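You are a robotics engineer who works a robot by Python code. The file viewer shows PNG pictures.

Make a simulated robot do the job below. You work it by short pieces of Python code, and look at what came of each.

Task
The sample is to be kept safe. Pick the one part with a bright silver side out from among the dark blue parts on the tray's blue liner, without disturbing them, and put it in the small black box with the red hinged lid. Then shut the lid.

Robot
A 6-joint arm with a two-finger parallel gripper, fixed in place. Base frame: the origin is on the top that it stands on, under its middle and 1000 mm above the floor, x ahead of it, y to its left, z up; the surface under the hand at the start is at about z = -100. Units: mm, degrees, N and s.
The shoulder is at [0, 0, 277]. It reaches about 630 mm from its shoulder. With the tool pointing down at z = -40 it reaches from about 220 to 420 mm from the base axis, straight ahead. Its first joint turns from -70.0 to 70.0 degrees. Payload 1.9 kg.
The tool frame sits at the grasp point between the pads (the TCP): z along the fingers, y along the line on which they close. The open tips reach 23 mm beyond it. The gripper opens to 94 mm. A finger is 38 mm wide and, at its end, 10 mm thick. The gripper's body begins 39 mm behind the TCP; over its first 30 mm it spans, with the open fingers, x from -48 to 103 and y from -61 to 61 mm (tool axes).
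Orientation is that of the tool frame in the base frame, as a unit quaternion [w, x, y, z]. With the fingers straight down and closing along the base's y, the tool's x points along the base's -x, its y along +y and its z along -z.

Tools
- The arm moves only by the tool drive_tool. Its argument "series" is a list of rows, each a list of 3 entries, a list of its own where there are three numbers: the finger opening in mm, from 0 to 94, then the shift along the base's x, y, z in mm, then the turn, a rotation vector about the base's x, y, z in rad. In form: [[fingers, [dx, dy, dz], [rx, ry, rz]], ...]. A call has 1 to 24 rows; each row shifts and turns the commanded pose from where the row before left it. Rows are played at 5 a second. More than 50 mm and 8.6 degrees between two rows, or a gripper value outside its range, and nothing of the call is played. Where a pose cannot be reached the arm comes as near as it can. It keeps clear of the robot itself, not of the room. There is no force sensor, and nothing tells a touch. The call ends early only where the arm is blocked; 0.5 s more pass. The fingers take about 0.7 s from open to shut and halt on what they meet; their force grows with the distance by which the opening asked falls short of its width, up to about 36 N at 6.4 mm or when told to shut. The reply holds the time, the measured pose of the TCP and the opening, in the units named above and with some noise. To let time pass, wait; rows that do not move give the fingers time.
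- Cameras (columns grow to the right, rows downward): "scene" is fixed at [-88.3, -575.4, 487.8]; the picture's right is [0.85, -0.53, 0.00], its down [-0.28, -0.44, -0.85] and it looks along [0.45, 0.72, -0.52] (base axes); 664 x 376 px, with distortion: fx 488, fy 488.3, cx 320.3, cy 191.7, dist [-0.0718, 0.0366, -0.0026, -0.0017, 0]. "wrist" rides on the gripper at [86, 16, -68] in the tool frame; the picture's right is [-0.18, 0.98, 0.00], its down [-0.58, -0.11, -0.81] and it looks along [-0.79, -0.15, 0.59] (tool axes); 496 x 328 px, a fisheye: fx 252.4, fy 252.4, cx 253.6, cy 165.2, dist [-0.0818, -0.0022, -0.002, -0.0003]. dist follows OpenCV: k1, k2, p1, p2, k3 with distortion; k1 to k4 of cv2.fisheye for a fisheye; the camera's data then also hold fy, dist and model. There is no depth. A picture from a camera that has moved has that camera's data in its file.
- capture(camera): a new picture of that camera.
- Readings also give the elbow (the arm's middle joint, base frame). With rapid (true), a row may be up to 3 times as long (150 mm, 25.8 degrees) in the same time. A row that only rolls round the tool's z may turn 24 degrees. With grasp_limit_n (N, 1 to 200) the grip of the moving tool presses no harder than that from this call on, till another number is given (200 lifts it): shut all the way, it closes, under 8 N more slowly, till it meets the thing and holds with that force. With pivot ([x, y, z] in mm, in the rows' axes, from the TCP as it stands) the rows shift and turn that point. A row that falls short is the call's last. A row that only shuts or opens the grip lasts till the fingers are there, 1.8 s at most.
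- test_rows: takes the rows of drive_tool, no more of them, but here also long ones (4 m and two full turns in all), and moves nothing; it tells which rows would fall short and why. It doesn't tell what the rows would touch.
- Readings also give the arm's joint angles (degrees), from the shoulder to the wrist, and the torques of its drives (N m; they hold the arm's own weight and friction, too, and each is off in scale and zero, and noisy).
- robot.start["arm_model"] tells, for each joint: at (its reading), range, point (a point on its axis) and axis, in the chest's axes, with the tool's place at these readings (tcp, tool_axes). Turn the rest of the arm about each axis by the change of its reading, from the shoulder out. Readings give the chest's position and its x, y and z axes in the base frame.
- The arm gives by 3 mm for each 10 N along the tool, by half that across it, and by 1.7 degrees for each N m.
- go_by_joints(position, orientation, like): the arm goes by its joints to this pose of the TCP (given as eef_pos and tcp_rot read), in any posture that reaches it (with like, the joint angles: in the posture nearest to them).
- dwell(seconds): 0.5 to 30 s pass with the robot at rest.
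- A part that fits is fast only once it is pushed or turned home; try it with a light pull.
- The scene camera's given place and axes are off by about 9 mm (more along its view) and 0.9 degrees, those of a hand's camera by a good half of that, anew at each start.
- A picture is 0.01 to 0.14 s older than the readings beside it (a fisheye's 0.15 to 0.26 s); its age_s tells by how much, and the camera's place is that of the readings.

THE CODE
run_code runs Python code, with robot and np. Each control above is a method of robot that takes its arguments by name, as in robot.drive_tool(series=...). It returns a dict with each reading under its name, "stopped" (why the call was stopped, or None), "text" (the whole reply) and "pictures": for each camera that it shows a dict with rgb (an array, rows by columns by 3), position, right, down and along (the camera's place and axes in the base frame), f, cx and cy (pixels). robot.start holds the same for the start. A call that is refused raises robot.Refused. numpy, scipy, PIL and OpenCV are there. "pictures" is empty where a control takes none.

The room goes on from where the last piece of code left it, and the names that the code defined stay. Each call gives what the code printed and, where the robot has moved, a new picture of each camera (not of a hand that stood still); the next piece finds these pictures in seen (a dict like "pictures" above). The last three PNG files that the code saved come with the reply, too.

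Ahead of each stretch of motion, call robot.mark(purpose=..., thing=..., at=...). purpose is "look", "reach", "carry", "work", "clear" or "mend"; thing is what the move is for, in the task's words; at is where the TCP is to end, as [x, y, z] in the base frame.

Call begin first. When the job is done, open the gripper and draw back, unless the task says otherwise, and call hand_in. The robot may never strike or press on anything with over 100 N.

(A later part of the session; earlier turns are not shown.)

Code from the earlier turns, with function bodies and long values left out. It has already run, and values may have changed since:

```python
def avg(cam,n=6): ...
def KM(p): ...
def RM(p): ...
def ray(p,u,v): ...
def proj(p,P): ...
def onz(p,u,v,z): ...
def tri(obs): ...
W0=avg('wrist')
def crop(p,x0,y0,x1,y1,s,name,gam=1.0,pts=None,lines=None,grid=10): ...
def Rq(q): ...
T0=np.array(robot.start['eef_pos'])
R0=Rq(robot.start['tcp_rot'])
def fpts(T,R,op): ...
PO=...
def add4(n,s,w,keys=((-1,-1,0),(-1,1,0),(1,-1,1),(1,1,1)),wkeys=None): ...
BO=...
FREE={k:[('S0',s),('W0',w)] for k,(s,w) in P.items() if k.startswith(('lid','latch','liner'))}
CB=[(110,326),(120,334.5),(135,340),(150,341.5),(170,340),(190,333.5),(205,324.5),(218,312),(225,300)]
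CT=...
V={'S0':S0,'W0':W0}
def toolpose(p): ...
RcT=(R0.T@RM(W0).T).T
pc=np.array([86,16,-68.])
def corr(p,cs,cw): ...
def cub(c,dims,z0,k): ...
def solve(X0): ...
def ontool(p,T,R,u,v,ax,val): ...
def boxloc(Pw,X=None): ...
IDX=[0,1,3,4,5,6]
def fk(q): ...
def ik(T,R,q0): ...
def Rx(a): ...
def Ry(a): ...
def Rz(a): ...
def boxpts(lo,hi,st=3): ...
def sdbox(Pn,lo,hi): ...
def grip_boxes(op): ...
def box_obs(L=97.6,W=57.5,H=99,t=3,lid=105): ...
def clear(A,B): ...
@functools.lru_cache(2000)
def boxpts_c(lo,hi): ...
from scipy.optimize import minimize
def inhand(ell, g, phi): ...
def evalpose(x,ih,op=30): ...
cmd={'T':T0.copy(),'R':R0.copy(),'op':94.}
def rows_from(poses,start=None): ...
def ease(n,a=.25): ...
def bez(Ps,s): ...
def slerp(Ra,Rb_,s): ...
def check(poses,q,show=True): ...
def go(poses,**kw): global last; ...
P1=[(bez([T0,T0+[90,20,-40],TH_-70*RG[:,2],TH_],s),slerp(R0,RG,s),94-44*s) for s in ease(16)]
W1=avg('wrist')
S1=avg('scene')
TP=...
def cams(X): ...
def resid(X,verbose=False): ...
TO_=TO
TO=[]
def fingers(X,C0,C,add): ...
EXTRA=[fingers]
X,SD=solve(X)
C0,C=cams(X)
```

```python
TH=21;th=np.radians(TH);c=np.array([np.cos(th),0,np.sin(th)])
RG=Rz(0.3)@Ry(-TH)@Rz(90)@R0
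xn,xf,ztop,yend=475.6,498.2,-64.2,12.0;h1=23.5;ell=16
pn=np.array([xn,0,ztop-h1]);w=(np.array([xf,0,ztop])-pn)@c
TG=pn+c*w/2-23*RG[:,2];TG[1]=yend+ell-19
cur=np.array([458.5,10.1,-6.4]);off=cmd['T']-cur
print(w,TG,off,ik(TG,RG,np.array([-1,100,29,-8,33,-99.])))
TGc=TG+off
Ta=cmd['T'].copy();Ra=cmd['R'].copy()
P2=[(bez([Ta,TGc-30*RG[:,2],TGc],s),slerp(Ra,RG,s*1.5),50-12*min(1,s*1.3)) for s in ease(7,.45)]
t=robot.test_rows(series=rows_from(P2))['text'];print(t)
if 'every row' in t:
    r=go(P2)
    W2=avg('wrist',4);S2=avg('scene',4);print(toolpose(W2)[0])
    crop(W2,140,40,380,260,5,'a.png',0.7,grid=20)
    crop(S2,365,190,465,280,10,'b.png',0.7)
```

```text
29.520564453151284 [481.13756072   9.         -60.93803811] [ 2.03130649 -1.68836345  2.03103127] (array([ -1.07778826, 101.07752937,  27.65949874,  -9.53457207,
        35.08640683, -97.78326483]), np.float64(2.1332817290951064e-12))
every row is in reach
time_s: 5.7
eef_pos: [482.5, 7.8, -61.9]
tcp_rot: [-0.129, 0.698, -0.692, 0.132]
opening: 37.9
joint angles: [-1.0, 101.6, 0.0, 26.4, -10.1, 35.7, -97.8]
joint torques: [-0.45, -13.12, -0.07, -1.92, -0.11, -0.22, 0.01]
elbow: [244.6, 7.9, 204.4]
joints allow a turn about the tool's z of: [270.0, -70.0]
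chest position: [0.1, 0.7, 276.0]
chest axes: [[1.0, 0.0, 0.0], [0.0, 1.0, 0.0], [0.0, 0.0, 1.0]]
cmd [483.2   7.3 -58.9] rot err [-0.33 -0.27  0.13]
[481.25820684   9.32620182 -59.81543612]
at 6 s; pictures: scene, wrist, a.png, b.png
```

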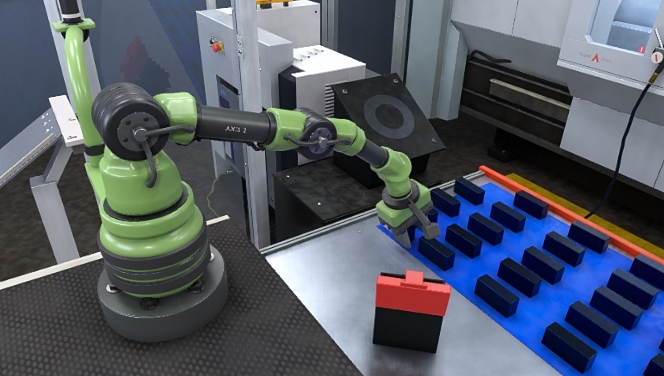

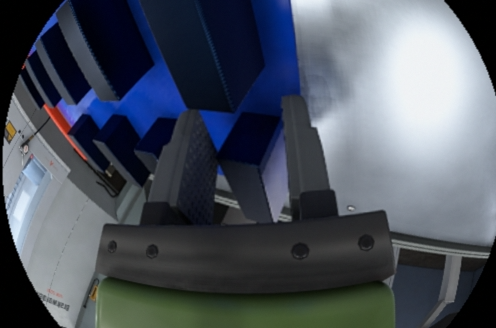

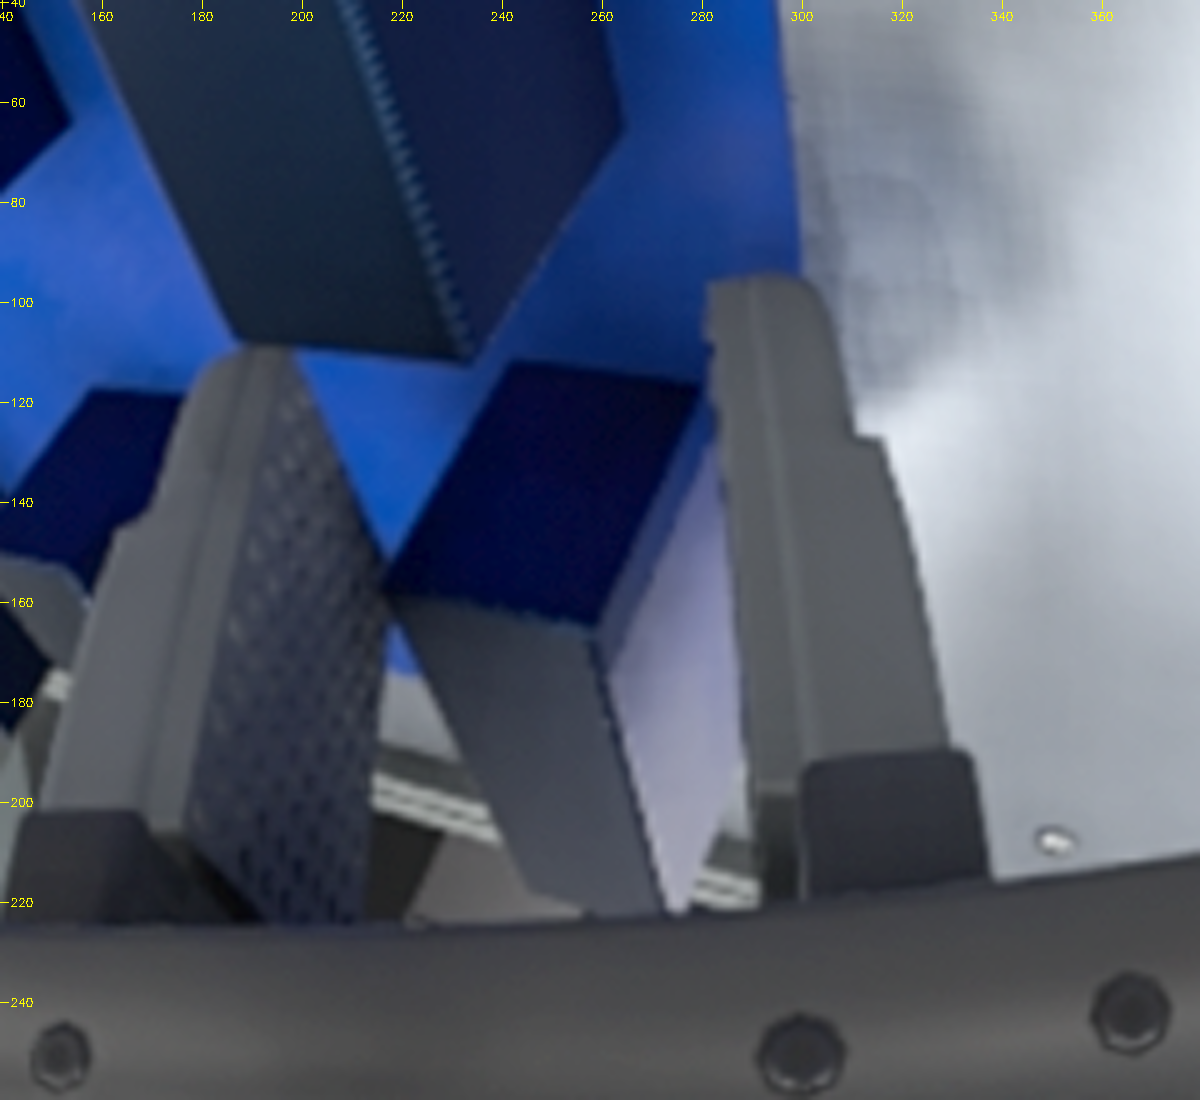

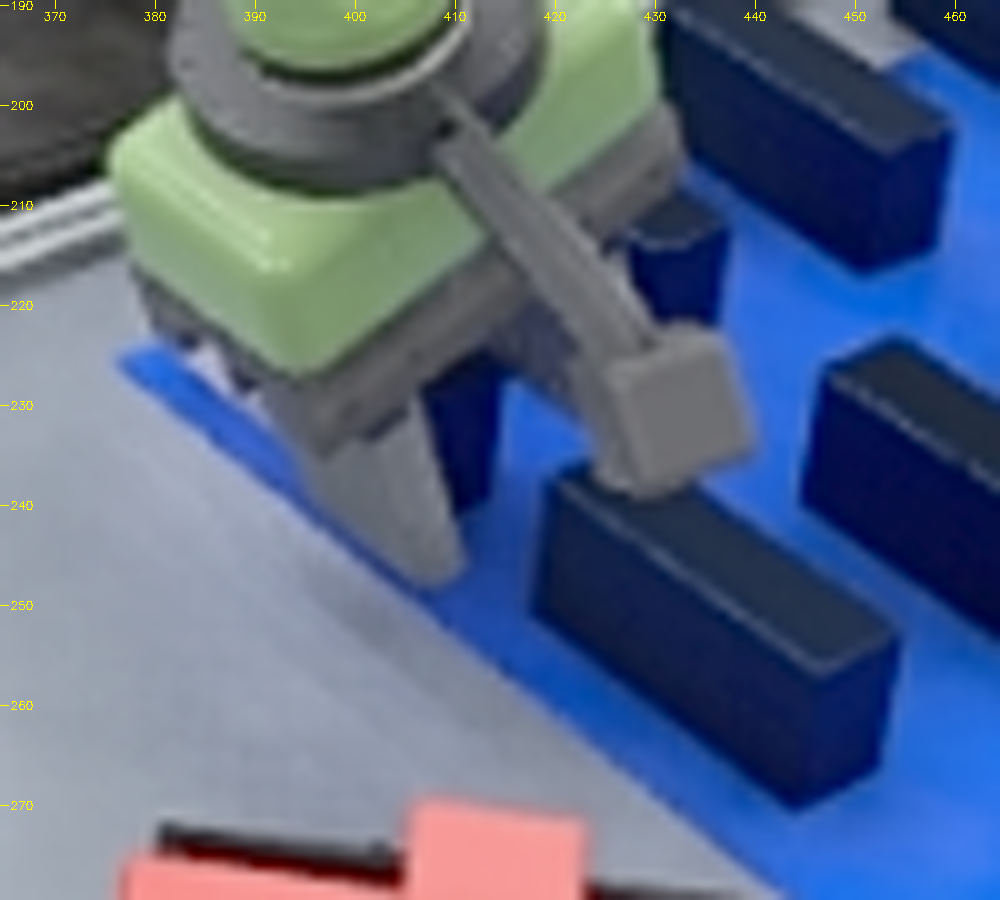

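```python
V['W2']=W2;V['S2']=S2;TP['W2']=toolpose(W2);TP['S2']=((np.array(last['eef_pos'])+toolpose(W2)[0])/2,toolpose(W2)[1])
PO['A']+=[('W2',(1,-1,0),(241.3,111.5)),('W2',(-1,-1,0),(280,116.3)),('W2',(1,-1,1),(216.3,158)),('W2',(-1,-1,1),(258.5,165)),('W2',(1,1,1),(245.5,217.5))]
PO['01']+=[('W2',(1,1,1),(186.5,108)),('W2',(-1,1,1),(233.7,112.7)),('W2',(-1,1,0),(264.5,65))]
PO['10']+=[('W2',(1,-1,0),(157.5,117.2))]
PO['11']+=[('W2',(-1,1,0),(154.3,64))]
TO_=[t for t in TO_ if not(t[0]=='W1')]+[('W1',(19,26.5,23),(299.3,94.5),2),('W1',(19,-26.5,23),(183.1,110.7),2),('W2',(19,19,23),(280.8,95.8),1.2),('W2',(19,-19,23),(198,108.3),1.2),('W2',(-19,-19,23),(217,153),2),('S2',(19,29,23),(409,248.5),1.)]
X['vW2']=np.zeros(6)
X,SD=solve(X)
for k in('cs','cw','z0','pd','box','bd','zb','pA','p01','p10','fg','vW2'): print(k,X[k].round(1),SD[k].round(1))
_=resid(X,1.8)
C0,C=cams(X)
def w2tool(v,Pw):
    c=RM(C[v])@(Pw-C[v]['position']);w=C0[v]['position']+RM(C0[v]).T@c
    return TP[v][1].T@(w-TP[v][0])
for k in[(1,-1,0),(-1,-1,0),(1,-1,1),(-1,-1,1),(1,1,1)]: print(k,w2tool('W2',cub(X['pA'],X['pd'],X['z0'][0],k)).round(1))
```

```text
rms 0.643251833694229
cs [ -3.4 -12.2  -1.1   0.6  -0.3  -0.4] [2.1 1.7 1.6 0.1 0.2 0.1]
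cw [ 4.9 -4.  -2.2 -0.2 -0.3 -0.8] [0.5 0.8 1.1 0.1 0.2 0.2]
z0 [-96.9] [1.3]
pd [22.5 73.2 33. ] [0.2 0.3 0.2]
box [ 318.3 -174.8  -43.6] [1.  0.8 0.4]
bd [97.5 57.4 98.4] [0.7 0.7 1. ]
zb [-98.7] [1.4]
pA [487.2  48.7   0.2] [0.9 1.  0.3]
p01 [492.1 -56.9   1.3] [0.9 0.9 0.5]
p10 [562.9  63.9   2.1] [1.1 1.1 0.5]
fg [-0.1  0.7  0.1] [0.4 0.4 0.8]
vW2 [ 0.5 -0.3 -0.2 -0.  -0.   0.1] [0.5 0.5 0.6 0.1 0.1 0.1]
('A', 'W1', (1, 1, 1)) [1.9 0.7]
('A', 'W1', (-1, 1, 0)) [-1.6 -1.8]
('A', 'W2', (1, -1, 1)) [-0.5 -3.1]
('box', 'W0', (-1, -1, 1)) [ 0.1 -2. ]
(1, -1, 0) [-3.  -3.5 40.8]
(-1, -1, 0) [-3.1 17.5 32.7]
(1, -1, 1) [ -3.  -15.3   9.9]
(-1, -1, 1) [-3.   5.7  1.9]
(1, 1, 1) [-76.2 -15.7   9.9]
at 6 s; pictures: none, as the robot has not moved
```

```python
r=go([(cmd['T'],cmd['R'],0)])
W3=avg('wrist',4);print(toolpose(W3)[0])
crop(W3,140,40,380,260,5,'a.png',0.6,grid=20)
```

```text
time_s: 6.5
eef_pos: [483.1, 6.5, -59.8]
tcp_rot: [-0.13, 0.697, -0.693, 0.13]
opening: 23.5
joint angles: [-0.9, 101.9, 0.0, 25.3, -9.8, 36.7, -98.6]
joint torques: [0.08, -10.04, -0.03, -0.46, 0.0, 0.11, 0.05]
elbow: [244.8, 6.9, 201.4]
joints allow a turn about the tool's z of: [270.0, -70.0]
chest position: [0.1, 0.7, 276.0]
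chest axes: [[1.0, 0.0, 0.0001], [0.0, 1.0, 0.0], [-0.0001, 0.0, 1.0]]
cmd [483.2   7.3 -58.9] rot err [-0.06 -0.19  0.02]
[482.34694386   8.6556008  -57.39924584]
at 7 s; pictures: scene, wrist, a.png
```

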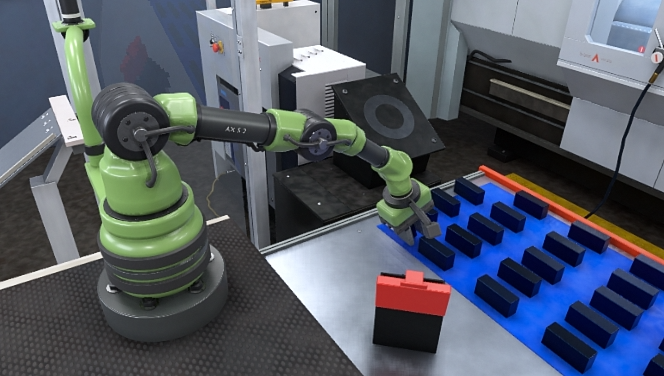

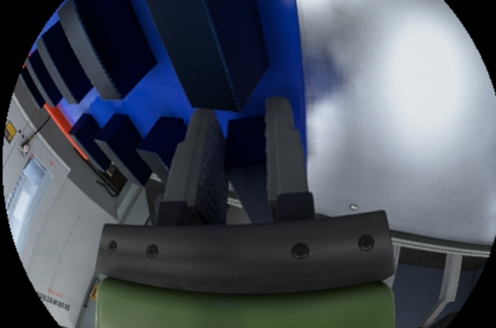

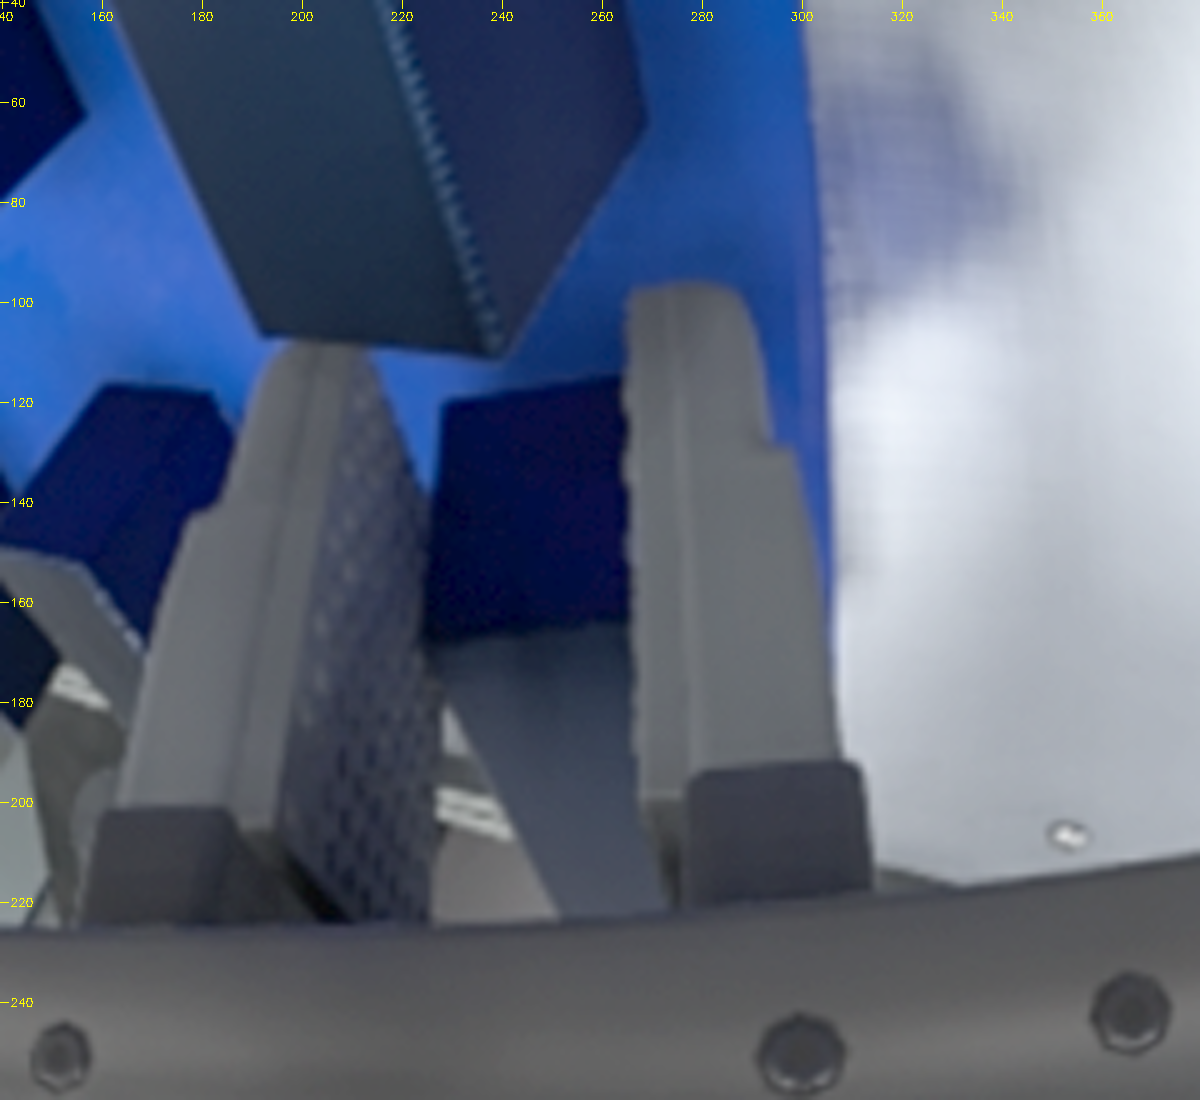

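```python
W3c=corr(W3,X['cs'],X['cw']);T3,R3=toolpose(W3)
for q in[(227.7,120.5),(263.5,114.3),(224,168),(265,163.5)]: print(q,ontool(W3c,T3,R3,*q,0,-3))
for q in[(251,222.5),(237,197)]: print(q,ontool(W3c,T3,R3,*q,1,-11.3))
zt=X['zb'][0]+X['bd'][2];Rb=Rz(X['box'][2]);tb=np.array([X['box'][0],X['box'][1],zt]);print(tb)
ih=inhand(16,18.5,0);ih=(ih[0],ih[1],[-73.2,-11.5,0],[0,11.5,33])
for az,el,u in((10,8,-14),(0,8,-20),(-12,8,-15),(25,8,-10),(10,10,0)):
    def f(x):
        cg,cp,low,tilt,wr,_,_=evalpose(x,ih,32)
        return low+10*max(0,3-cg)+10*max(0,5-cp)+2*max(0,tilt-9)+2*max(0,wr-445)
    x0=np.array([az,el,0,u,10,23.])
    s=minimize(f,x0,method='Nelder-Mead',options=dict(maxfev=400,initial_simplex=np.r_[[x0],x0+np.diag([8,-3,3,8,4,2])]))
    print(az,s.x.round(1),np.round(evalpose(s.x,ih,32)[:5],1))
```

```text
(227.7, 120.5) [ -3.  -11.5  34.9]
(263.5, 114.3) [-3.   8.6 36.2]
(224, 168) [ -3.  -10.6   2.4]
(265, 163.5) [-3.   9.   2.8]
(251, 222.5) [-74.2 -11.3   4.8]
(237, 197) [-32.3 -11.3   2.9]
[ 318.32408513 -174.81635804   -0.26986323]
10 [  9.9   8.7   2.  -13.8   9.4  24.3] [  3.    5.  -57.1   8.9 366. ]
0 [ 10.1   7.5   1.1 -26.9   9.4  23.7] [  3.    5.  -56.9   7.6 361. ]
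-12 [  9.5   8.7   2.2 -21.2   9.6  24.3] [  3.    5.  -57.    9.  362.8]
25 [ 34.    8.4   3.3 -20.2   0.5  23.9] [  3.    5.3 -57.5   9.  312.7]
10 [ 10.3   8.2   3.7 -20.3  11.5  25.3] [  3.    5.1 -56.    9.  362.8]
at 7 s; pictures: none, as the robot has not moved
```

```python
xI=np.array([10,8,1.5,-14,9.4,24.3]);cg,cp,low,tilt,wr,TI,RI=evalpose(xI,ih,32);print(cg,cp,low,tilt,TI)
def world_obs(lid=105,parts=True):
    O=[(Rb@R,tb+Rb@t,lo,hi) for R,t,lo,hi in box_obs(lid=lid)]
    if parts:
        for n in('01','10','02','11'):
            p=X['p'+n];O.append((Rz(p[2]),np.array([p[0],p[1],X['z0'][0]]),[-11.3,-36.6,0],[11.3,36.6,33]))
    return O
def pathclear(poses,held=True,lid=105):
    O=world_obs(lid)
    for T,R,op in poses:
        G=[(R,T,lo,hi) for lo,hi in grip_boxes(max(op,24) if held else op)]
        Pt=[(R@ih[0],T+R@ih[1],ih[2],ih[3])]
        lowz=(boxpts_c(tuple(ih[2]),tuple(ih[3]))@Pt[0][0].T+Pt[0][1])[:,2].min()
        print(T.round(0),'grip',round(clear(G,O),1),*(('part',round(clear(Pt,O),1),'low',round(lowz)) if held else ()))
off=np.array([1.5,-1.3,1.3])
Ta=cmd['T']-off;Ra=cmd['R'].copy()
TPRE=TI+[0,0,78]
P3=[(bez([Ta,Ta-100*RG[:,2],[375,-55,135],TPRE+[8,15,12],TPRE],s),slerp(Ra,RI,np.interp(s,[0,.1,.2,.95,1],[0,0.0,.07,.98,1])),0) for s in ease(20,.2)]
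pathclear(P3)
P3c=[(t+off,r,o) for t,r,o in P3]
q=check(P3c,np.array([-1,101,27,-9,36,-98.]))
def simcam(T,R):
    p=dict(W3);Rc=R@RcT.T if False else R@(R3.T@RM(W3).T);p['position']=T+R@pc;p['right'],p['down'],p['along']=Rc.T;return corr(p,X['cs'],X['cw'])
for i in(11,14,19):
    p=simcam(*P3[i][:2]);print(i,proj(p,[cub(X['box'],X['bd'],X['zb'][0],(a,b,1)) for a,b in((-1,-1),(-1,1),(1,1),(1,-1))]).round(0).tolist())
```

```text
3.2695048637992343 5.030397776747201 -56.64966566038238 8.138510837929266 [ 314.68053421 -158.35171299   24.03013677]
[480.   9. -56.] grip 9.7 part 31.7 low -95
[475.   8. -43.] grip 9.7 part 31.1 low -83
[467.   5. -25.] grip 21.8 part 29.2 low -64
[456.   0.  -5.] grip 43.3 part 34.6 low -47
[444.  -7.  16.] grip 65.4 part 51.1 low -32
[432. -15.  35.] grip 84.5 part 70.1 low -20
[420. -26.  52.] grip 101.1 part 84.6 low -10
[407. -38.  67.] grip 108.7 part 94.1 low 0
[395. -51.  80.] grip 101.2 part 101.4 low 8
[382. -64.  90.] grip 97.6 part 95.0 low 14
[370. -78.  99.] grip 91.2 part 85.7 low 19
[359. -92. 104.] grip 84.0 part 72.8 low 22
[ 349. -106.  108.] grip 80.5 part 55.9 low 24
[ 340. -119.  110.] grip 71.5 part 37.2 low 25
[ 332. -131.  110.] grip 57.4 part 25.7 low 25
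[ 325. -141.  109.] grip 43.7 part 24.8 low 24
[ 320. -150.  106.] grip 33.1 part 25.2 low 24
[ 317. -155.  104.] grip 26.7 part 20.7 low 23
[ 315. -158.  103.] grip 23.5 part 17.1 low 21
[ 315. -158.  102.] grip 22.6 part 16.1 low 21
[481.   7. -54.] [ -1.  99.  31.  -9.  33. -98.] 0.0 step 5 0.0 0
[476.   7. -42.] [ -1.  93.  42.  -7.  28. -96.] 0.0 step 13 0.0 0
[468.   4. -24.] [ -0.  86.  54.  -6.  22. -95.] 0.0 step 20 0.0 0
[458.  -1.  -3.] [ -1.  79.  64. -15.  19. -85.] 0.0 step 24 2.9 0
[446.  -8.  17.] [ -1.  73.  72. -30.  18. -71.] 0.0 step 24 3.8 0
[434. -17.  36.] [ -3.  69.  78. -49.  22. -54.] 0.0 step 24 5.9 0
[421. -27.  53.] [ -3.  65.  84. -63.  26. -44.] 0.0 step 24 5.9 0
[409. -39.  68.] [ -4.  62.  89. -73.  32. -38.] 0.0 step 23 5.9 0
[396. -52.  81.] [ -5.  59.  93. -81.  37. -34.] 0.0 step 22 5.9 0
[384. -65.  92.] [ -5.  58.  97. -88.  43. -32.] 0.0 step 21 5.9 0
[372. -79. 100.] [ -5.  57. 100. -95.  49. -30.] 0.0 step 20 5.9 0
[361. -93. 106.] [  -5.   57.  103. -101.   55.  -29.] 0.0 step 19 5.9 0
[ 350. -107.  110.] [  -4.   58.  105. -106.   62.  -28.] 0.0 step 18 5.9 0
[ 341. -120.  111.] [  -4.   60.  107. -112.   69.  -28.] 0.0 step 16 5.9 0
[ 333. -132.  111.] [  -3.   62.  108. -116.   76.  -28.] 0.0 step 14 5.9 0
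[ 326. -142.  110.] [  -2.   65.  107. -121.   83.  -29.] 0.0 step 13 5.9 0
[ 321. -151.  108.] [  -2.   69.  106. -125.   90.  -31.] 0.0 step 10 5.8 0
[ 318. -156.  105.] [  -1.   72.  105. -128.   96.  -34.] 0.0 step 7 4.4 0
[ 317. -159.  104.] [  -1.   73.  104. -129.   97.  -34.] 0.0 step 3 1.1 0
[ 316. -160.  103.] [  -1.   73.  104. -129.   98.  -34.] 0.0 step 1 0.4 0
11 [[398.0, 83.0], [355.0, 124.0], [277.0, 45.0], [320.0, 9.0]]
14 [[358.0, 161.0], [310.0, 204.0], [242.0, 125.0], [287.0, 88.0]]
19 [[330.0, 225.0], [275.0, 270.0], [209.0, 185.0], [259.0, 149.0]]
at 7 s; pictures: none, as the robot has not moved
```

```python
CP=[Ta,Ta-100*RG[:,2],np.array([375,-55,135.]),TPRE+[8,15,12],TPRE]
rs=lambda s:np.interp(s,[0,.1,.2,.95,1],[0,0.0,.07,.98,1])
sm=ease(20,.2)[11];print(sm)
P3=[(bez(CP,s*sm)+off,slerp(Ra,RI,rs(s*sm)),0) for s in ease(14,.28)]
robot.mark(purpose='carry',thing='part with the bright silver side',at=[float(v) for v in TI.round(0)])
r=go(P3)
W4=avg('wrist');S4=avg('scene');print(toolpose(W4)[0])
crop(W4,200,0,440,230,5,'a.png',0.55,grid=10)
crop(S4,350,140,490,300,7,'b.png',0.7)
```

```text
0.6184746464037445
time_s: 9.7
eef_pos: [361.3, -93.3, 105.3]
tcp_rot: [0.203, 0.677, -0.607, 0.363]
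opening: 23.6
joint angles: [-4.6, 57.0, 0.0, 103.5, -101.3, 55.1, -28.0]
joint torques: [-0.11, -11.22, -0.03, -0.67, -0.51, 0.69, 0.1]
elbow: [230.1, 18.2, 398.2]
joints allow a turn about the tool's z of: [200.0, -140.0]
chest position: [0.1, 0.7, 276.0]
chest axes: [[1.0, 0.0, 0.0], [0.0, 1.0, 0.0], [0.0, 0.0, 1.0]]
cmd [360.8 -93.3 105.8] rot err [0.09 0.05 0.23]
[358.9969438  -93.61832328 104.04953666]
at 10 s; pictures: scene, wrist, a.png, b.png
```

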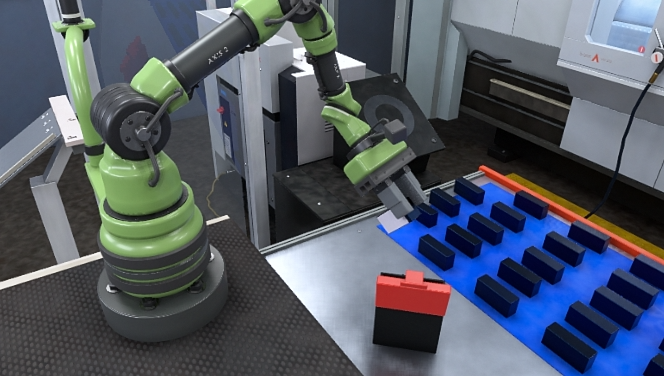

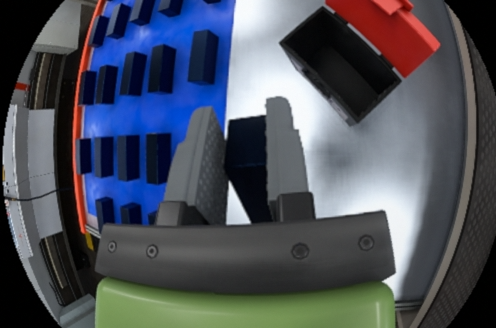

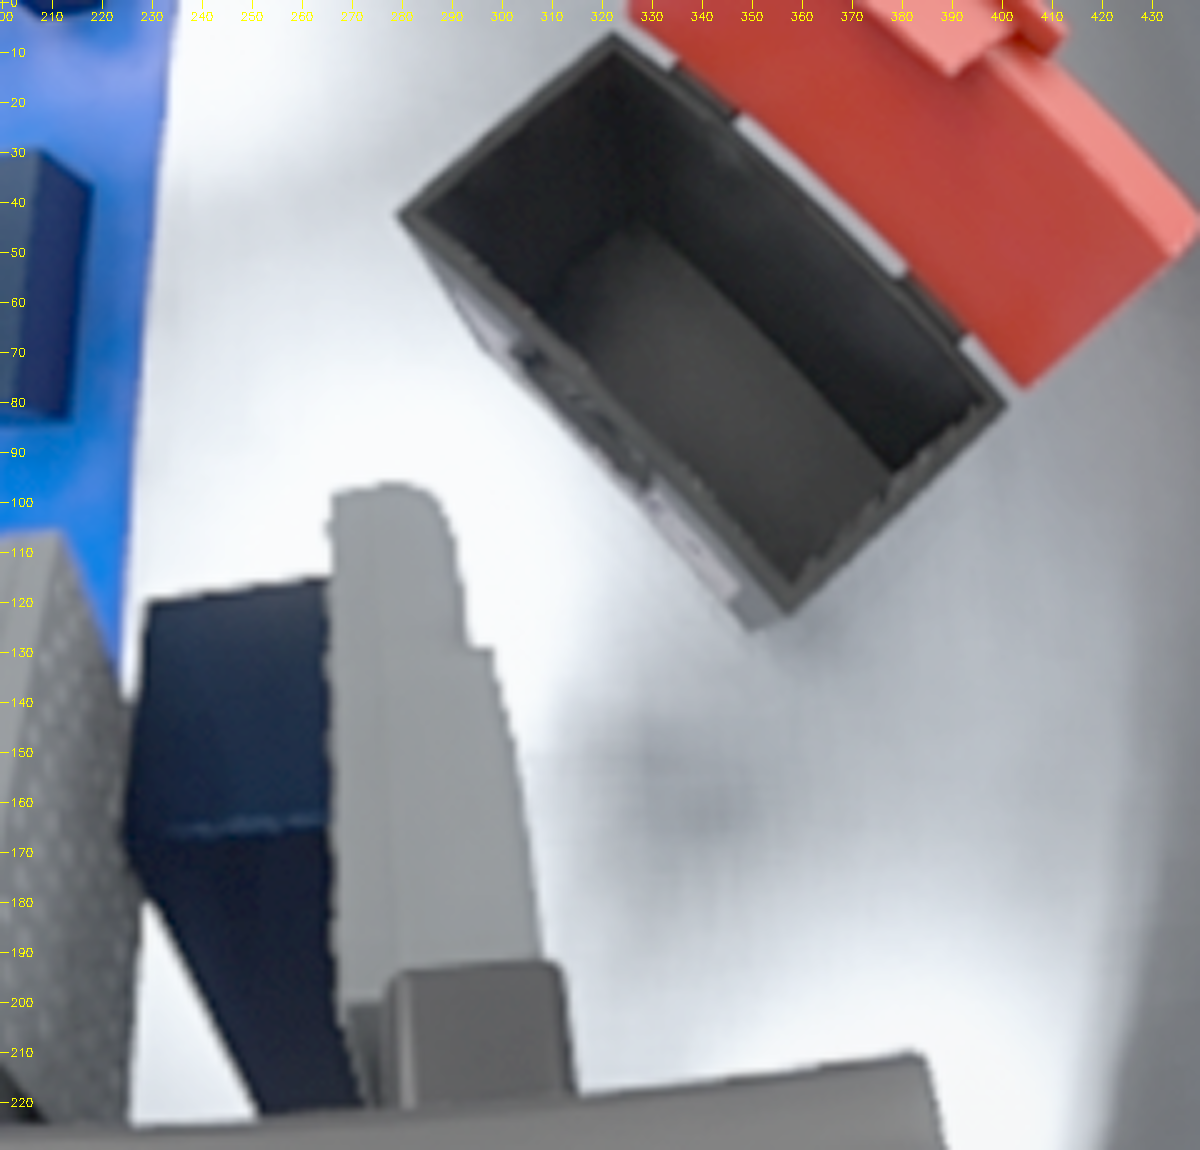

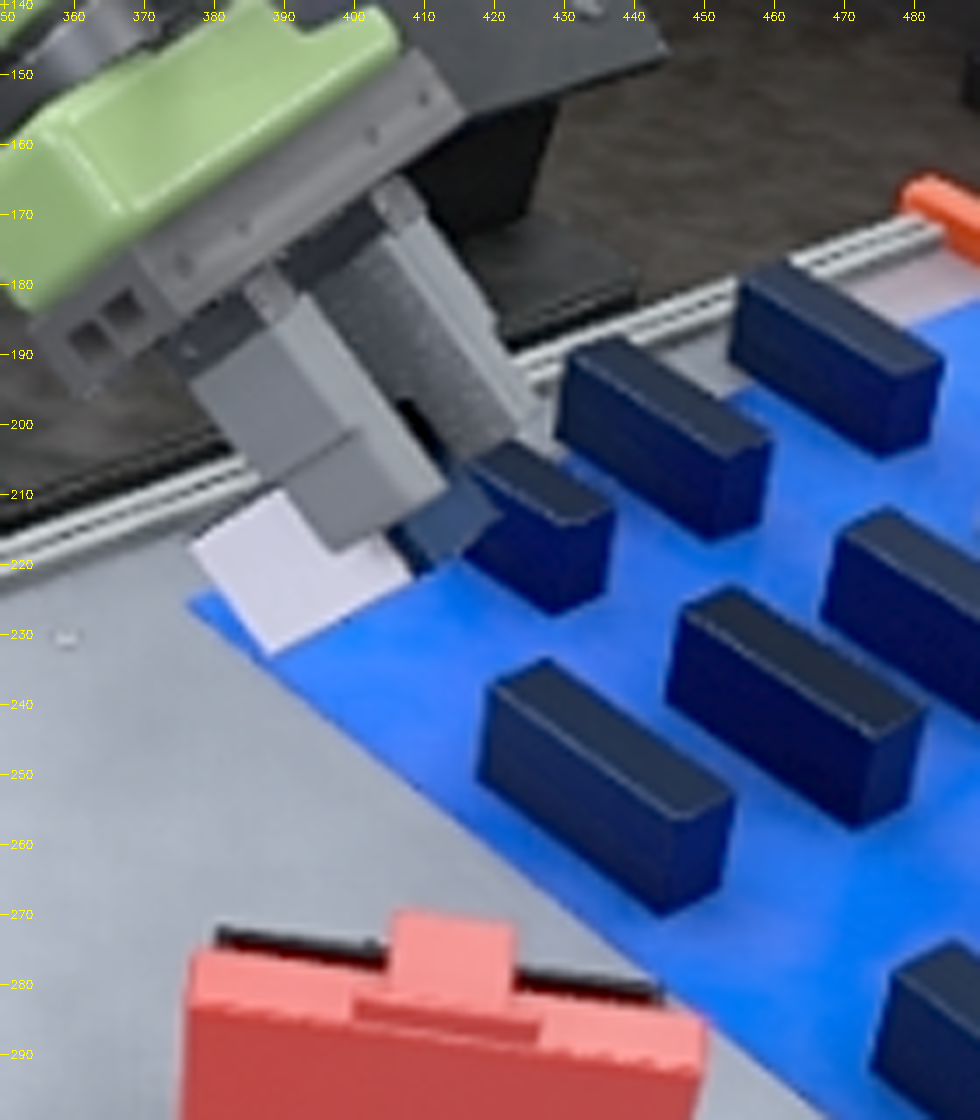

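```python
V['W4']=W4;V['S4']=S4;TP['W4']=toolpose(W4);TP['S4']=((np.array(last['eef_pos'])+toolpose(W4)[0])/2,toolpose(W4)[1])
BO+=[('W4',(1,1,1),(278.3,42.3)),('W4',(1,-1,1),(322,5.5)),('W4',(-1,-1,1),(401.5,80.5)),('W4',(-1,1,1),(357,123)),('W4',(-1,1,0),(349.3,126)),('W4',(1,1,0),(295.5,69.5))]
FREE['lid tip inner near'].append(('W4',(434.5,51.5)));FREE['latch near'].append(('W4',(389.5,14.8)))
FREE['lid base inner near']=[('W0',(154,37)),('W4',(404.3,78))];X['flid base inner near']=np.array([261,-165,0.])
TO_+=[('S4',(19,21.8,23),(409.7,212),1.2),('S4',(-19,21.8,23),(397.5,218.5),1.),('S4',(19,11.8,23),(413.3,208.7),1.),('S4',(19,-11.8,23),(422.7,202),1.),('W4',(19,11.8,23),(265.5,98),1.2),('W4',(19,-11.8,23),(211.5,105.3),1.2)]
X['vW4']=np.zeros(6)
X,SD=solve(X)
for k in('cs','cw','z0','box','bd','zb','fg','vW4'): print(k,X[k].round(1),SD[k].round(1))
_=resid(X,2)
C0,C=cams(X)
zt=X['zb'][0]+X['bd'][2];Rb=Rz(X['box'][2]);tb=np.array([X['box'][0],X['box'][1],zt]);print(tb)
for k in X:
    if k.startswith(('flid','flat')): print(k,boxloc(X[k]))
for q in[(283,42.5),(322,10),(396.5,80.7),(358,117),(335,13),(346.5,22.5),(381,55),(392,66),(302,71),(328,98)]: print(q,boxloc(onz(C['W4'],*q,zt)))
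for z in(-96,-90,-80): print('floor corner',z,boxloc(onz(C['W4'],326.5,43,z)))
# part's free end in the tool frame
for q in[(376.3,217),(387.7,233.3),(408.3,222),(421,212.5)]: print(q,ontool(C['S4'],*TP['S4'],*q,1,11.8 if q[0]<420 else -11))
```

```text
rms 0.6666529876296458
cs [ -4.  -12.3  -2.2   0.6  -0.3  -0.3] [1.8 1.6 1.4 0.1 0.1 0.1]
cw [ 5.1 -3.1 -3.3 -0.2 -0.4 -0.8] [0.4 0.7 0.9 0.1 0.2 0.2]
z0 [-95.1] [1.1]
box [ 317.1 -175.8  -43.8] [0.7 0.6 0.2]
bd [97.6 57.9 98.4] [0.5 0.5 0.9]
zb [-96.8] [1.2]
fg [-0.2  0.8 -0.9] [0.3 0.3 0.7]
vW4 [-0.8  0.7  1.2 -0.1 -0.1  0. ] [0.6 0.7 0.8 0.1 0.1 0.1]
('A', 'W2', (1, -1, 1)) [-0.7 -3.1]
('box', 'W0', (-1, -1, 1)) [-0.6 -2.1]
[ 317.11304475 -175.79441161    1.60282929]
flid tip inner near [-49.8 -47.4  58.4]
flid tip outer near [-49.1 -59.   54.6]
flid tip inner far [ 49.3 -47.3  58.2]
flid tip outer far [ 48.9 -59.3  54.8]
flid base outer near [-48.5 -44.6  -1.6]
flatch near [-12.3 -35.8  65.5]
flatch far [ 11.9 -34.8  65.4]
flid base inner near [-49.2 -32.7   3.3]
(283, 42.5) [45.7 26.1  1.6]
(322, 10) [ 45.5 -25.2   1.6]
(396.5, 80.7) [-46.1 -25.3   1.6]
(358, 117) [-45.8  25.2   1.6]
(335, 13) [ 35.  -31.7   1.6]
(346.5, 22.5) [ 21.  -31.7   1.6]
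(381, 55) [-21.1 -31.5   1.6]
(392, 66) [-34.4 -32.1   1.6]
(302, 71) [14.2 33.5  1.6]
(328, 98) [-17.6  33.7   1.6]
floor corner -96 [ 47.  -26.5 -96. ]
floor corner -90 [ 45.3 -24.9 -90. ]
floor corner -80 [ 42.3 -22.4 -80. ]
(376.3, 217) [-78.8  11.8   1.7]
(387.7, 233.3) [-79.8  11.8  34.9]
(408.3, 222) [-12.7  11.8  35.1]
(421, 212.5) [ -2.3 -11.   34.9]
at 10 s; pictures: none, as the robot has not moved
```

```python
c4=C['W4'];c40=C0['W4'];Rd=RM(c4).T@RM(c40);T4=c4['position']+Rd@(TP['W4'][0]-c40['position'])
print('tool in fit frame',T4.round(1),'off',(cmd['T']-T4).round(1))
off=0.5*(cmd['T']-T4)+0.5*np.array([2,-1.1,1.6]);print(off)
ih=(ih[0],np.array([-3.5,0,2.5]),[-74,-11.5,0],[0,11.5,33])
xI=np.array([10,7.5,1.2,-14,9.6,24.0]);cg,cp,low,tilt,wr,TI,RI=evalpose(xI,ih,34);print(cg,cp,low,tilt,TI)
Ta=cmd['T']-off;Ra=cmd['R'].copy();TM=TI+[0,0,66]
def arcpath(pts,n,a=.3):
    pts=np.array(pts);L=np.r_[0,np.cumsum(np.linalg.norm(np.diff(pts,axis=0),axis=1))]
    s=ease(n,a)*L[-1];return np.array([np.interp(s,L,pts[:,i]) for i in range(3)]).T,s,L
pts=[bez([Ta,Ta+[-22,-28,10],TM+[0,0,32],TM],s) for s in np.linspace(0,1,40)]+[TI]
Ts,s,L=arcpath(pts,17,.3)
rr=lambda u:np.interp(u,[0,.8,1],[0,.9,1])
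P4=[(t,slerp(Ra,RI,rr(si/(L[39]-3))),0) for t,si in zip(Ts,s)]
pathclear(P4)
P4c=[(t+off,r,o) for t,r,o in P4]
q=check(P4c,np.array([-4.6,57,103,-101,55,-28.]))
```

```text
tool in fit frame [360.2 -92.4 103.3] off [ 0.5 -0.8  2.5]
[ 1.26849148 -0.96265224  2.02811602]
2.9771837108757615 3.6538051048562536 -57.692582389184544 7.594851261177069 [ 313.64811773 -159.17652123   25.60282929]
[358. -94. 104.] grip 81.8 part 72.0 low 22
[355. -98. 106.] grip 80.5 part 66.8 low 22
[ 350. -104.  108.] grip 79.3 part 57.8 low 23
[ 344. -113.  110.] grip 78.8 part 44.7 low 25
[ 338. -122.  112.] grip 68.6 part 31.8 low 26
[ 331. -132.  113.] grip 56.3 part 26.4 low 28
[ 324. -143.  113.] grip 44.1 part 27.2 low 28
[ 318. -152.  109.] grip 32.2 part 26.6 low 26
[ 314. -158.  100.] grip 21.0 part 18.8 low 17
[ 314. -159.   88.] grip 15.8 part 9.3 low 6
[ 314. -159.   75.] grip 14.7 part 3.7 low -6
[ 314. -159.   63.] grip 14.0 part 3.7 low -18
[ 314. -159.   52.] grip 9.4 part 3.7 low -30
[ 314. -159.   41.] grip 5.1 part 3.7 low -41
[ 314. -159.   33.] grip 4.0 part 3.7 low -49
[ 314. -159.   27.] grip 3.3 part 3.7 low -54
[ 314. -159.   26.] grip 3.1 part 3.7 low -56
[360. -95. 106.] [  -5.   57.  103. -101.   56.  -29.] 0.0 step 2 0.8 0
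[356. -99. 108.] [  -5.   57.  104. -103.   59.  -29.] 0.0 step 5 2.4 0
[ 352. -105.  110.] [  -5.   58.  105. -106.   63.  -29.] 0.0 step 8 3.7 0
[ 346. -114.  112.] [  -5.   60.  105. -110.   69.  -29.] 0.0 step 11 4.6 0
[ 339. -123.  114.] [  -4.   61.  106. -114.   75.  -30.] 0.0 step 12 5.2 0
[ 332. -133.  115.] [  -4.   64.  107. -118.   81.  -30.] 0.0 step 12 5.3 0
[ 325. -143.  115.] [  -3.   66.  107. -122.   88.  -32.] 0.0 step 12 5.3 0
[ 319. -153.  111.] [  -2.   70.  106. -126.   94.  -33.] 0.0 step 12 5.0 0
[ 316. -159.  102.] [  -1.   73.  104. -129.   97.  -33.] 0.0 step 12 2.3 0
[ 315. -160.   90.] [  -0.   76.  102. -130.   99.  -33.] 0.0 step 12 1.0 0
[ 315. -160.   77.] [  -0.   79.  100. -130.   99.  -33.] 0.0 step 12 0.0 0
[ 315. -160.   65.] [  -0.   82.   97. -130.   99.  -32.] 0.0 step 12 0.0 0
[ 315. -160.   54.] [  -0.   84.   95. -130.   99.  -32.] 0.0 step 12 0.0 0
[ 315. -160.   43.] [  -0.   87.   92. -130.   99.  -32.] 0.0 step 11 0.0 0
[ 315. -160.   35.] [  -0.   88.   91. -130.   99.  -33.] 0.0 step 8 0.0 0
[ 315. -160.   29.] [  -0.   90.   89. -130.   99.  -33.] 0.0 step 5 0.0 0
[ 315. -160.   28.] [  -0.   90.   89. -130.   99.  -33.] 0.0 step 2 0.0 0
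at 10 s; pictures: none, as the robot has not moved
```

```python
def partloc(T,R): return ((boxpts_c(tuple(ih[2]),tuple(ih[3]))+ih[1])@R.T+T-tb)@Rb
pl=partloc(TI,RI);m=pl[:,2]<1;print(pl[m].min(0).round(1),pl[m].max(0).round(1))
dv=-(pl[m,1].min()+pl[m,1].max())/2;xI[4]+=dv
cg,cp,low,tilt,wr,TI,RI=evalpose(xI,ih,34);print(dv,cg,cp,low,tilt,TI)
TM=TI+[0,0,66]
pts=[bez([Ta,Ta+[-22,-28,10],TM+[0,0,36],TM],s) for s in np.linspace(0,1,40)]+[TI]
Ts,s,L=arcpath(pts,17,.3)
P4c=[(t+off,slerp(Ra,RI,rr(si/(L[39]-8))),0) for t,si in zip(Ts,s)]
t=robot.test_rows(series=rows_from(P4c))['text'];print(t)
if 'every row' in t and cg>2.5 and cp>4:
    r=go(P4c)
    W5=avg('wrist',4);S5=avg('scene',4);print(toolpose(W5)[0])
    crop(W5,130,20,400,250,4,'a.png',0.5,grid=20)
    crop(S5,330,200,480,360,6,'b.png',0.7)
```

```text
[-27.9 -19.3 -57.7] [18.9 22.1  0.6]
-1.3901044101313058 2.2644929165907612 5.043909514987558 -57.692582389184544 7.594851261177069 [ 312.68625981 -160.18012454   25.60282929]
every row is in reach
at 10 s; pictures: scene, wrist
```

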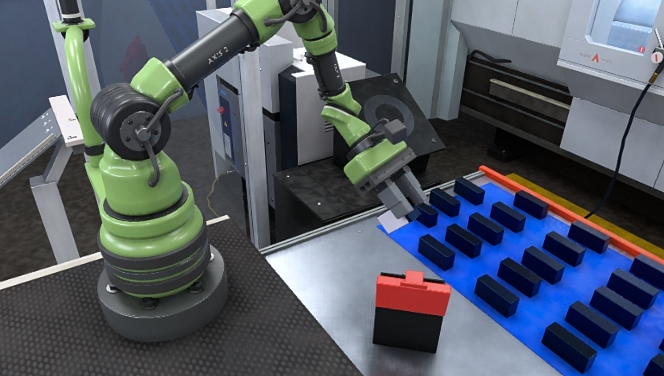

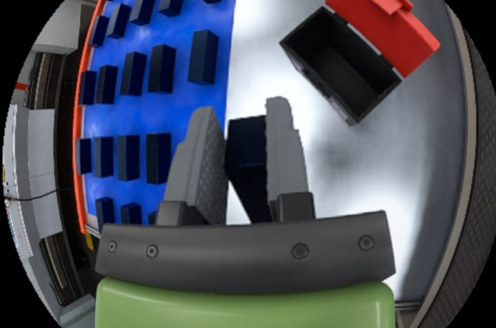

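```python
def pairs(T,R,op,lid=105,th=7):
    O=world_obs(lid,False);nm=['back','front','near','far','catch','lid','latch','lip']
    for i,(lo,hi) in enumerate(grip_boxes(op)):
        for n,o in zip(nm,O):
            d=clear([(R,T,lo,hi)],[o])
            if d<th: print(i,n,round(d,1))
pairs(TI,RI,34)
print();xI2=xI+[2,0,0,0,0.3,0.4];e=evalpose(xI2,ih,34);print(np.round(e[:5],1));pairs(e[5],e[6],34)
```

```text
0 front 3.3
0 catch 4.0
1 front 4.2
1 catch 4.1
3 back 2.7
6 front 2.3
6 near 2.3

[  2.4   4.8 -57.3   7.6 360.7]
0 front 3.5
0 catch 4.1
1 front 4.7
1 catch 4.6
3 back 3.1
6 front 2.4
6 near 2.4
at 10 s; pictures: none, as the robot has not moved
```

```python
xI=xI+[0,0,0,-6,0.2,0.4]
cg,cp,low,tilt,wr,TI,RI=evalpose(xI,ih,34);print(cg,cp,low,tilt,TI);pairs(TI,RI,34)
TM=TI+[0,0,66]
pts=[bez([Ta,Ta+[-22,-28,10],TM+[0,0,36],TM],s) for s in np.linspace(0,1,40)]+[TI]
Ts,s,L=arcpath(pts,17,.3)
P4=[(t,slerp(Ra,RI,rr(si/(L[39]-8))),0) for t,si in zip(Ts,s)]
O=world_obs(105,False)
mg=min(clear([(R,T,lo,hi) for lo,hi in grip_boxes(24)],O) for T,R,_ in P4);mp=min(clear([(R,T+R@ih[1],ih[2],ih[3])],O) for T,R,_ in P4);print(mg,mp)
P4c=[(t+off,r,o) for t,r,o in P4]
if mg>2.7 and mp>4:
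    robot.mark(purpose='carry',thing='part with the bright silver side',at=[float(v) for v in (TI+off).round(0)])
    r=go(P4c)
    W5=avg('wrist',4);S5=avg('scene',4);print(toolpose(W5)[0])
    crop(W5,130,20,400,250,4,'a.png',0.5,grid=20)
    crop(S5,330,200,480,360,6,'b.png',0.7)
```

```text
3.1251963993175846 4.843909514987558 -57.292582389184545 7.594851261177069 [ 308.49287099 -155.88413918   26.00282929]
0 front 3.7
0 catch 4.3
1 front 4.6
1 catch 4.5
3 back 3.1
4 near 7.0
4.635255802802888 4.843909514987523
time_s: 13.4
eef_pos: [306.4, -156.9, 28.5]
tcp_rot: [0.428, 0.582, -0.478, 0.499]
opening: 23.5
joint angles: [-1.2, 90.1, 0.0, 90.7, -129.2, 99.1, -30.7]
joint torques: [-0.07, -11.08, -0.02, 0.12, -0.04, 0.92, 0.1]
elbow: [259.5, 5.6, 251.4]
joints allow a turn about the tool's z of: [200.0, -140.0]
chest position: [0.1, 0.7, 276.0]
chest axes: [[1.0, 0.0, 0.0], [0.0, 1.0, 0.0], [0.0, 0.0, 1.0]]
cmd [ 309.8 -156.8   28. ] rot err [ 0.26  0.07 -0.01]
[ 305.93009142 -156.02969352   25.24595132]
at 13 s; pictures: scene, wrist, a.png, b.png
```

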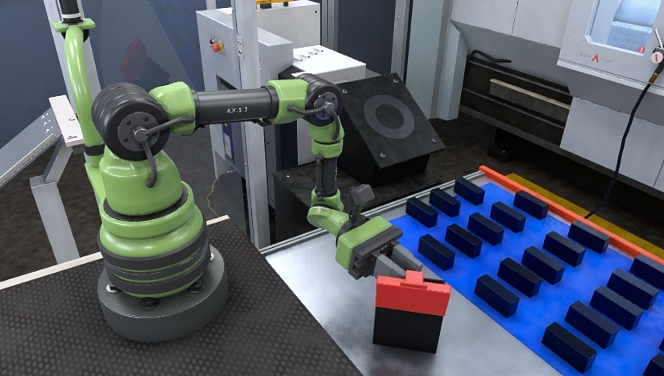

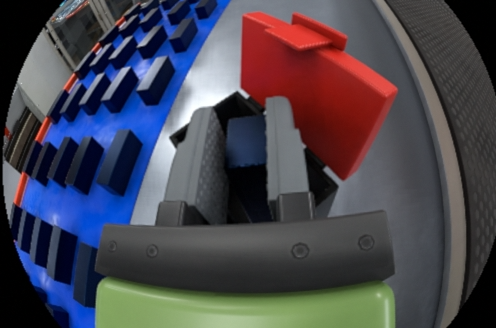

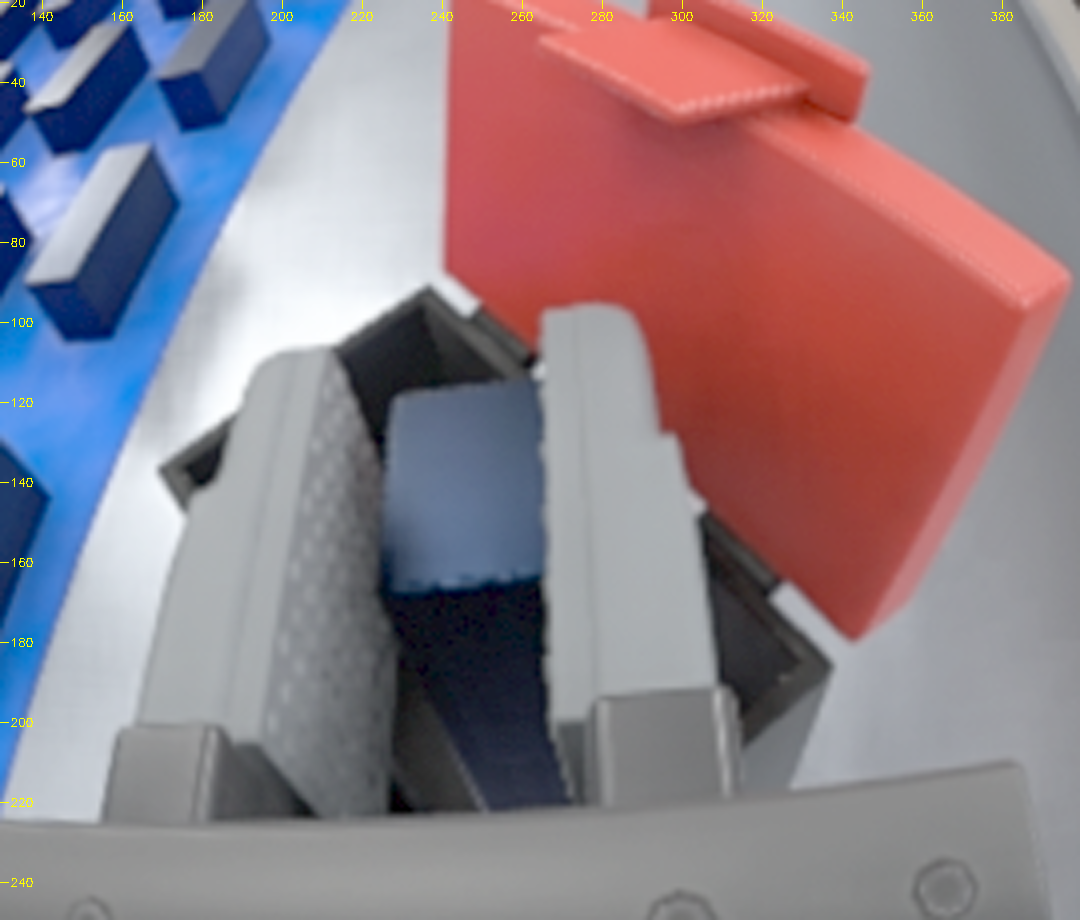

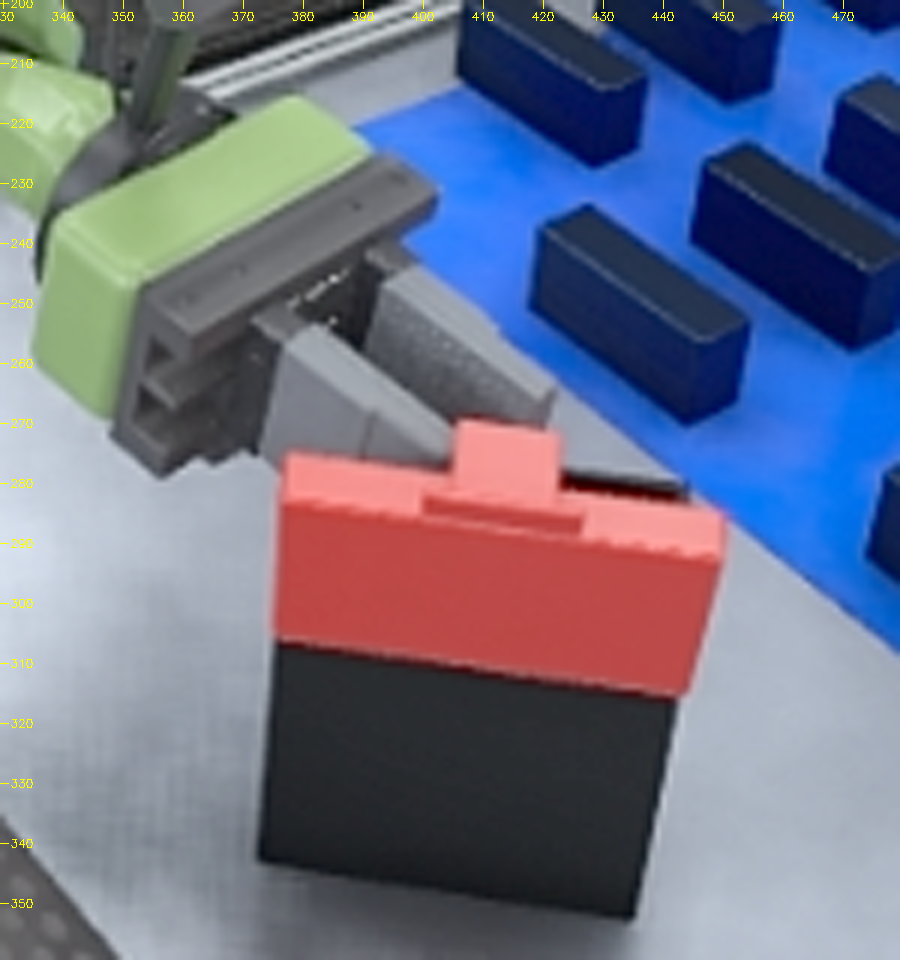

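```python
V['W5']=W5;TP['W5']=toolpose(W5)
BO+=[('W5',(1,1,1),(168.7,136.7)),('W5',(1,-1,1),(237,90.3)),('W5',(-1,-1,1),(338,185.7))]
FREE['lid tip inner near'].append(('W5',(385.3,96.3)));FREE['lid tip outer near'].append(('W5',(397.7,88)));FREE['latch near'].append(('W5',(299,49)));FREE['latch far'].append(('W5',(263.7,28.7)))
FREE['lid base inner near'].append(('W5',(343.3,180.3)));FREE['lid base outer near'].append(('W5',(356,170)))
FREE['lip near']=[('W5',(347,37)),('S0',(399.8,282))];X['flip near']=np.array([265,-205,63.])
X['vW5']=np.zeros(6)
X,SD=solve(X)
for k in('cs','cw','z0','box','bd','zb','vW5'): print(k,X[k].round(1),SD[k].round(1))
_=resid(X,2)
C0,C=cams(X)
zt=X['zb'][0]+X['bd'][2];Rb=Rz(X['box'][2]);tb=np.array([X['box'][0],X['box'][1],zt]);print(tb)
for k in X:
    if k.startswith(('flid','flat','flip')): print(k,boxloc(X[k])-[0,0,zt])
def fitpose(v):
    c4=C[v];c40=C0[v];Rd=RM(c4).T@RM(c40);return c4['position']+Rd@(TP[v][0]-c40['position']),Rd@TP[v][1]
T5,R5=fitpose('W5');print(T5,cmd['T']-T5)
pl=partloc(T5,R5);m=pl[:,2]<1;print(pl[m].min(0).round(1),pl[m].max(0).round(1));pairs(T5,R5,32)
crop(W5,235,0,410,110,6,'a.png',0.8,grid=10)
```

```text
rms 0.6747386798895871
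cs [ -5.3 -11.   -1.6   0.6  -0.2  -0.2] [1.7 1.5 1.4 0.1 0.1 0.1]
cw [ 5.2 -3.9 -2.5 -0.2 -0.5 -0.6] [0.4 0.5 0.7 0.1 0.1 0.1]
z0 [-96.4] [0.9]
box [ 317.  -175.5  -44. ] [0.6 0.6 0.2]
bd [97.6 58.1 98.2] [0.5 0.4 0.8]
zb [-98.1] [1.]
vW5 [-0.7 -1.  -0.1  0.1 -0.1 -0. ] [0.5 0.7 0.6 0.1 0.1 0.1]
('A', 'W2', (1, -1, 1)) [-0.6 -3. ]
('box', 'W0', (-1, -1, 1)) [-0.4 -2.3]
[ 316.97246866 -175.48288403    0.1475532 ]
flid tip inner near [-49.4       -47.3        56.9524468]
flid tip outer near [-49.1       -59.7        54.0524468]
flid tip inner far [ 49.4       -47.4        56.7524468]
flid tip outer far [ 49.        -59.5        53.3524468]
flid base outer near [-48.7       -45.         -2.7475532]
flatch near [-12.1       -35.8        63.4524468]
flatch far [ 11.4       -35.8        64.3524468]
flid base inner near [-49.        -32.8         1.5524468]
flip near [-17.8       -61.3        62.4524468]
[ 306.79531709 -156.87718064   26.00425492] [2.96604537 0.03038921 2.02669039]
[-34.2 -22.4 -55.9] [12.4 18.9  0.5]
0 front 5.7
0 catch 6.4
1 front 6.0
1 catch 6.0
3 back 4.5
3 lid 7.0
6 front 6.4
6 near 6.4
at 13 s; pictures: a.png
```

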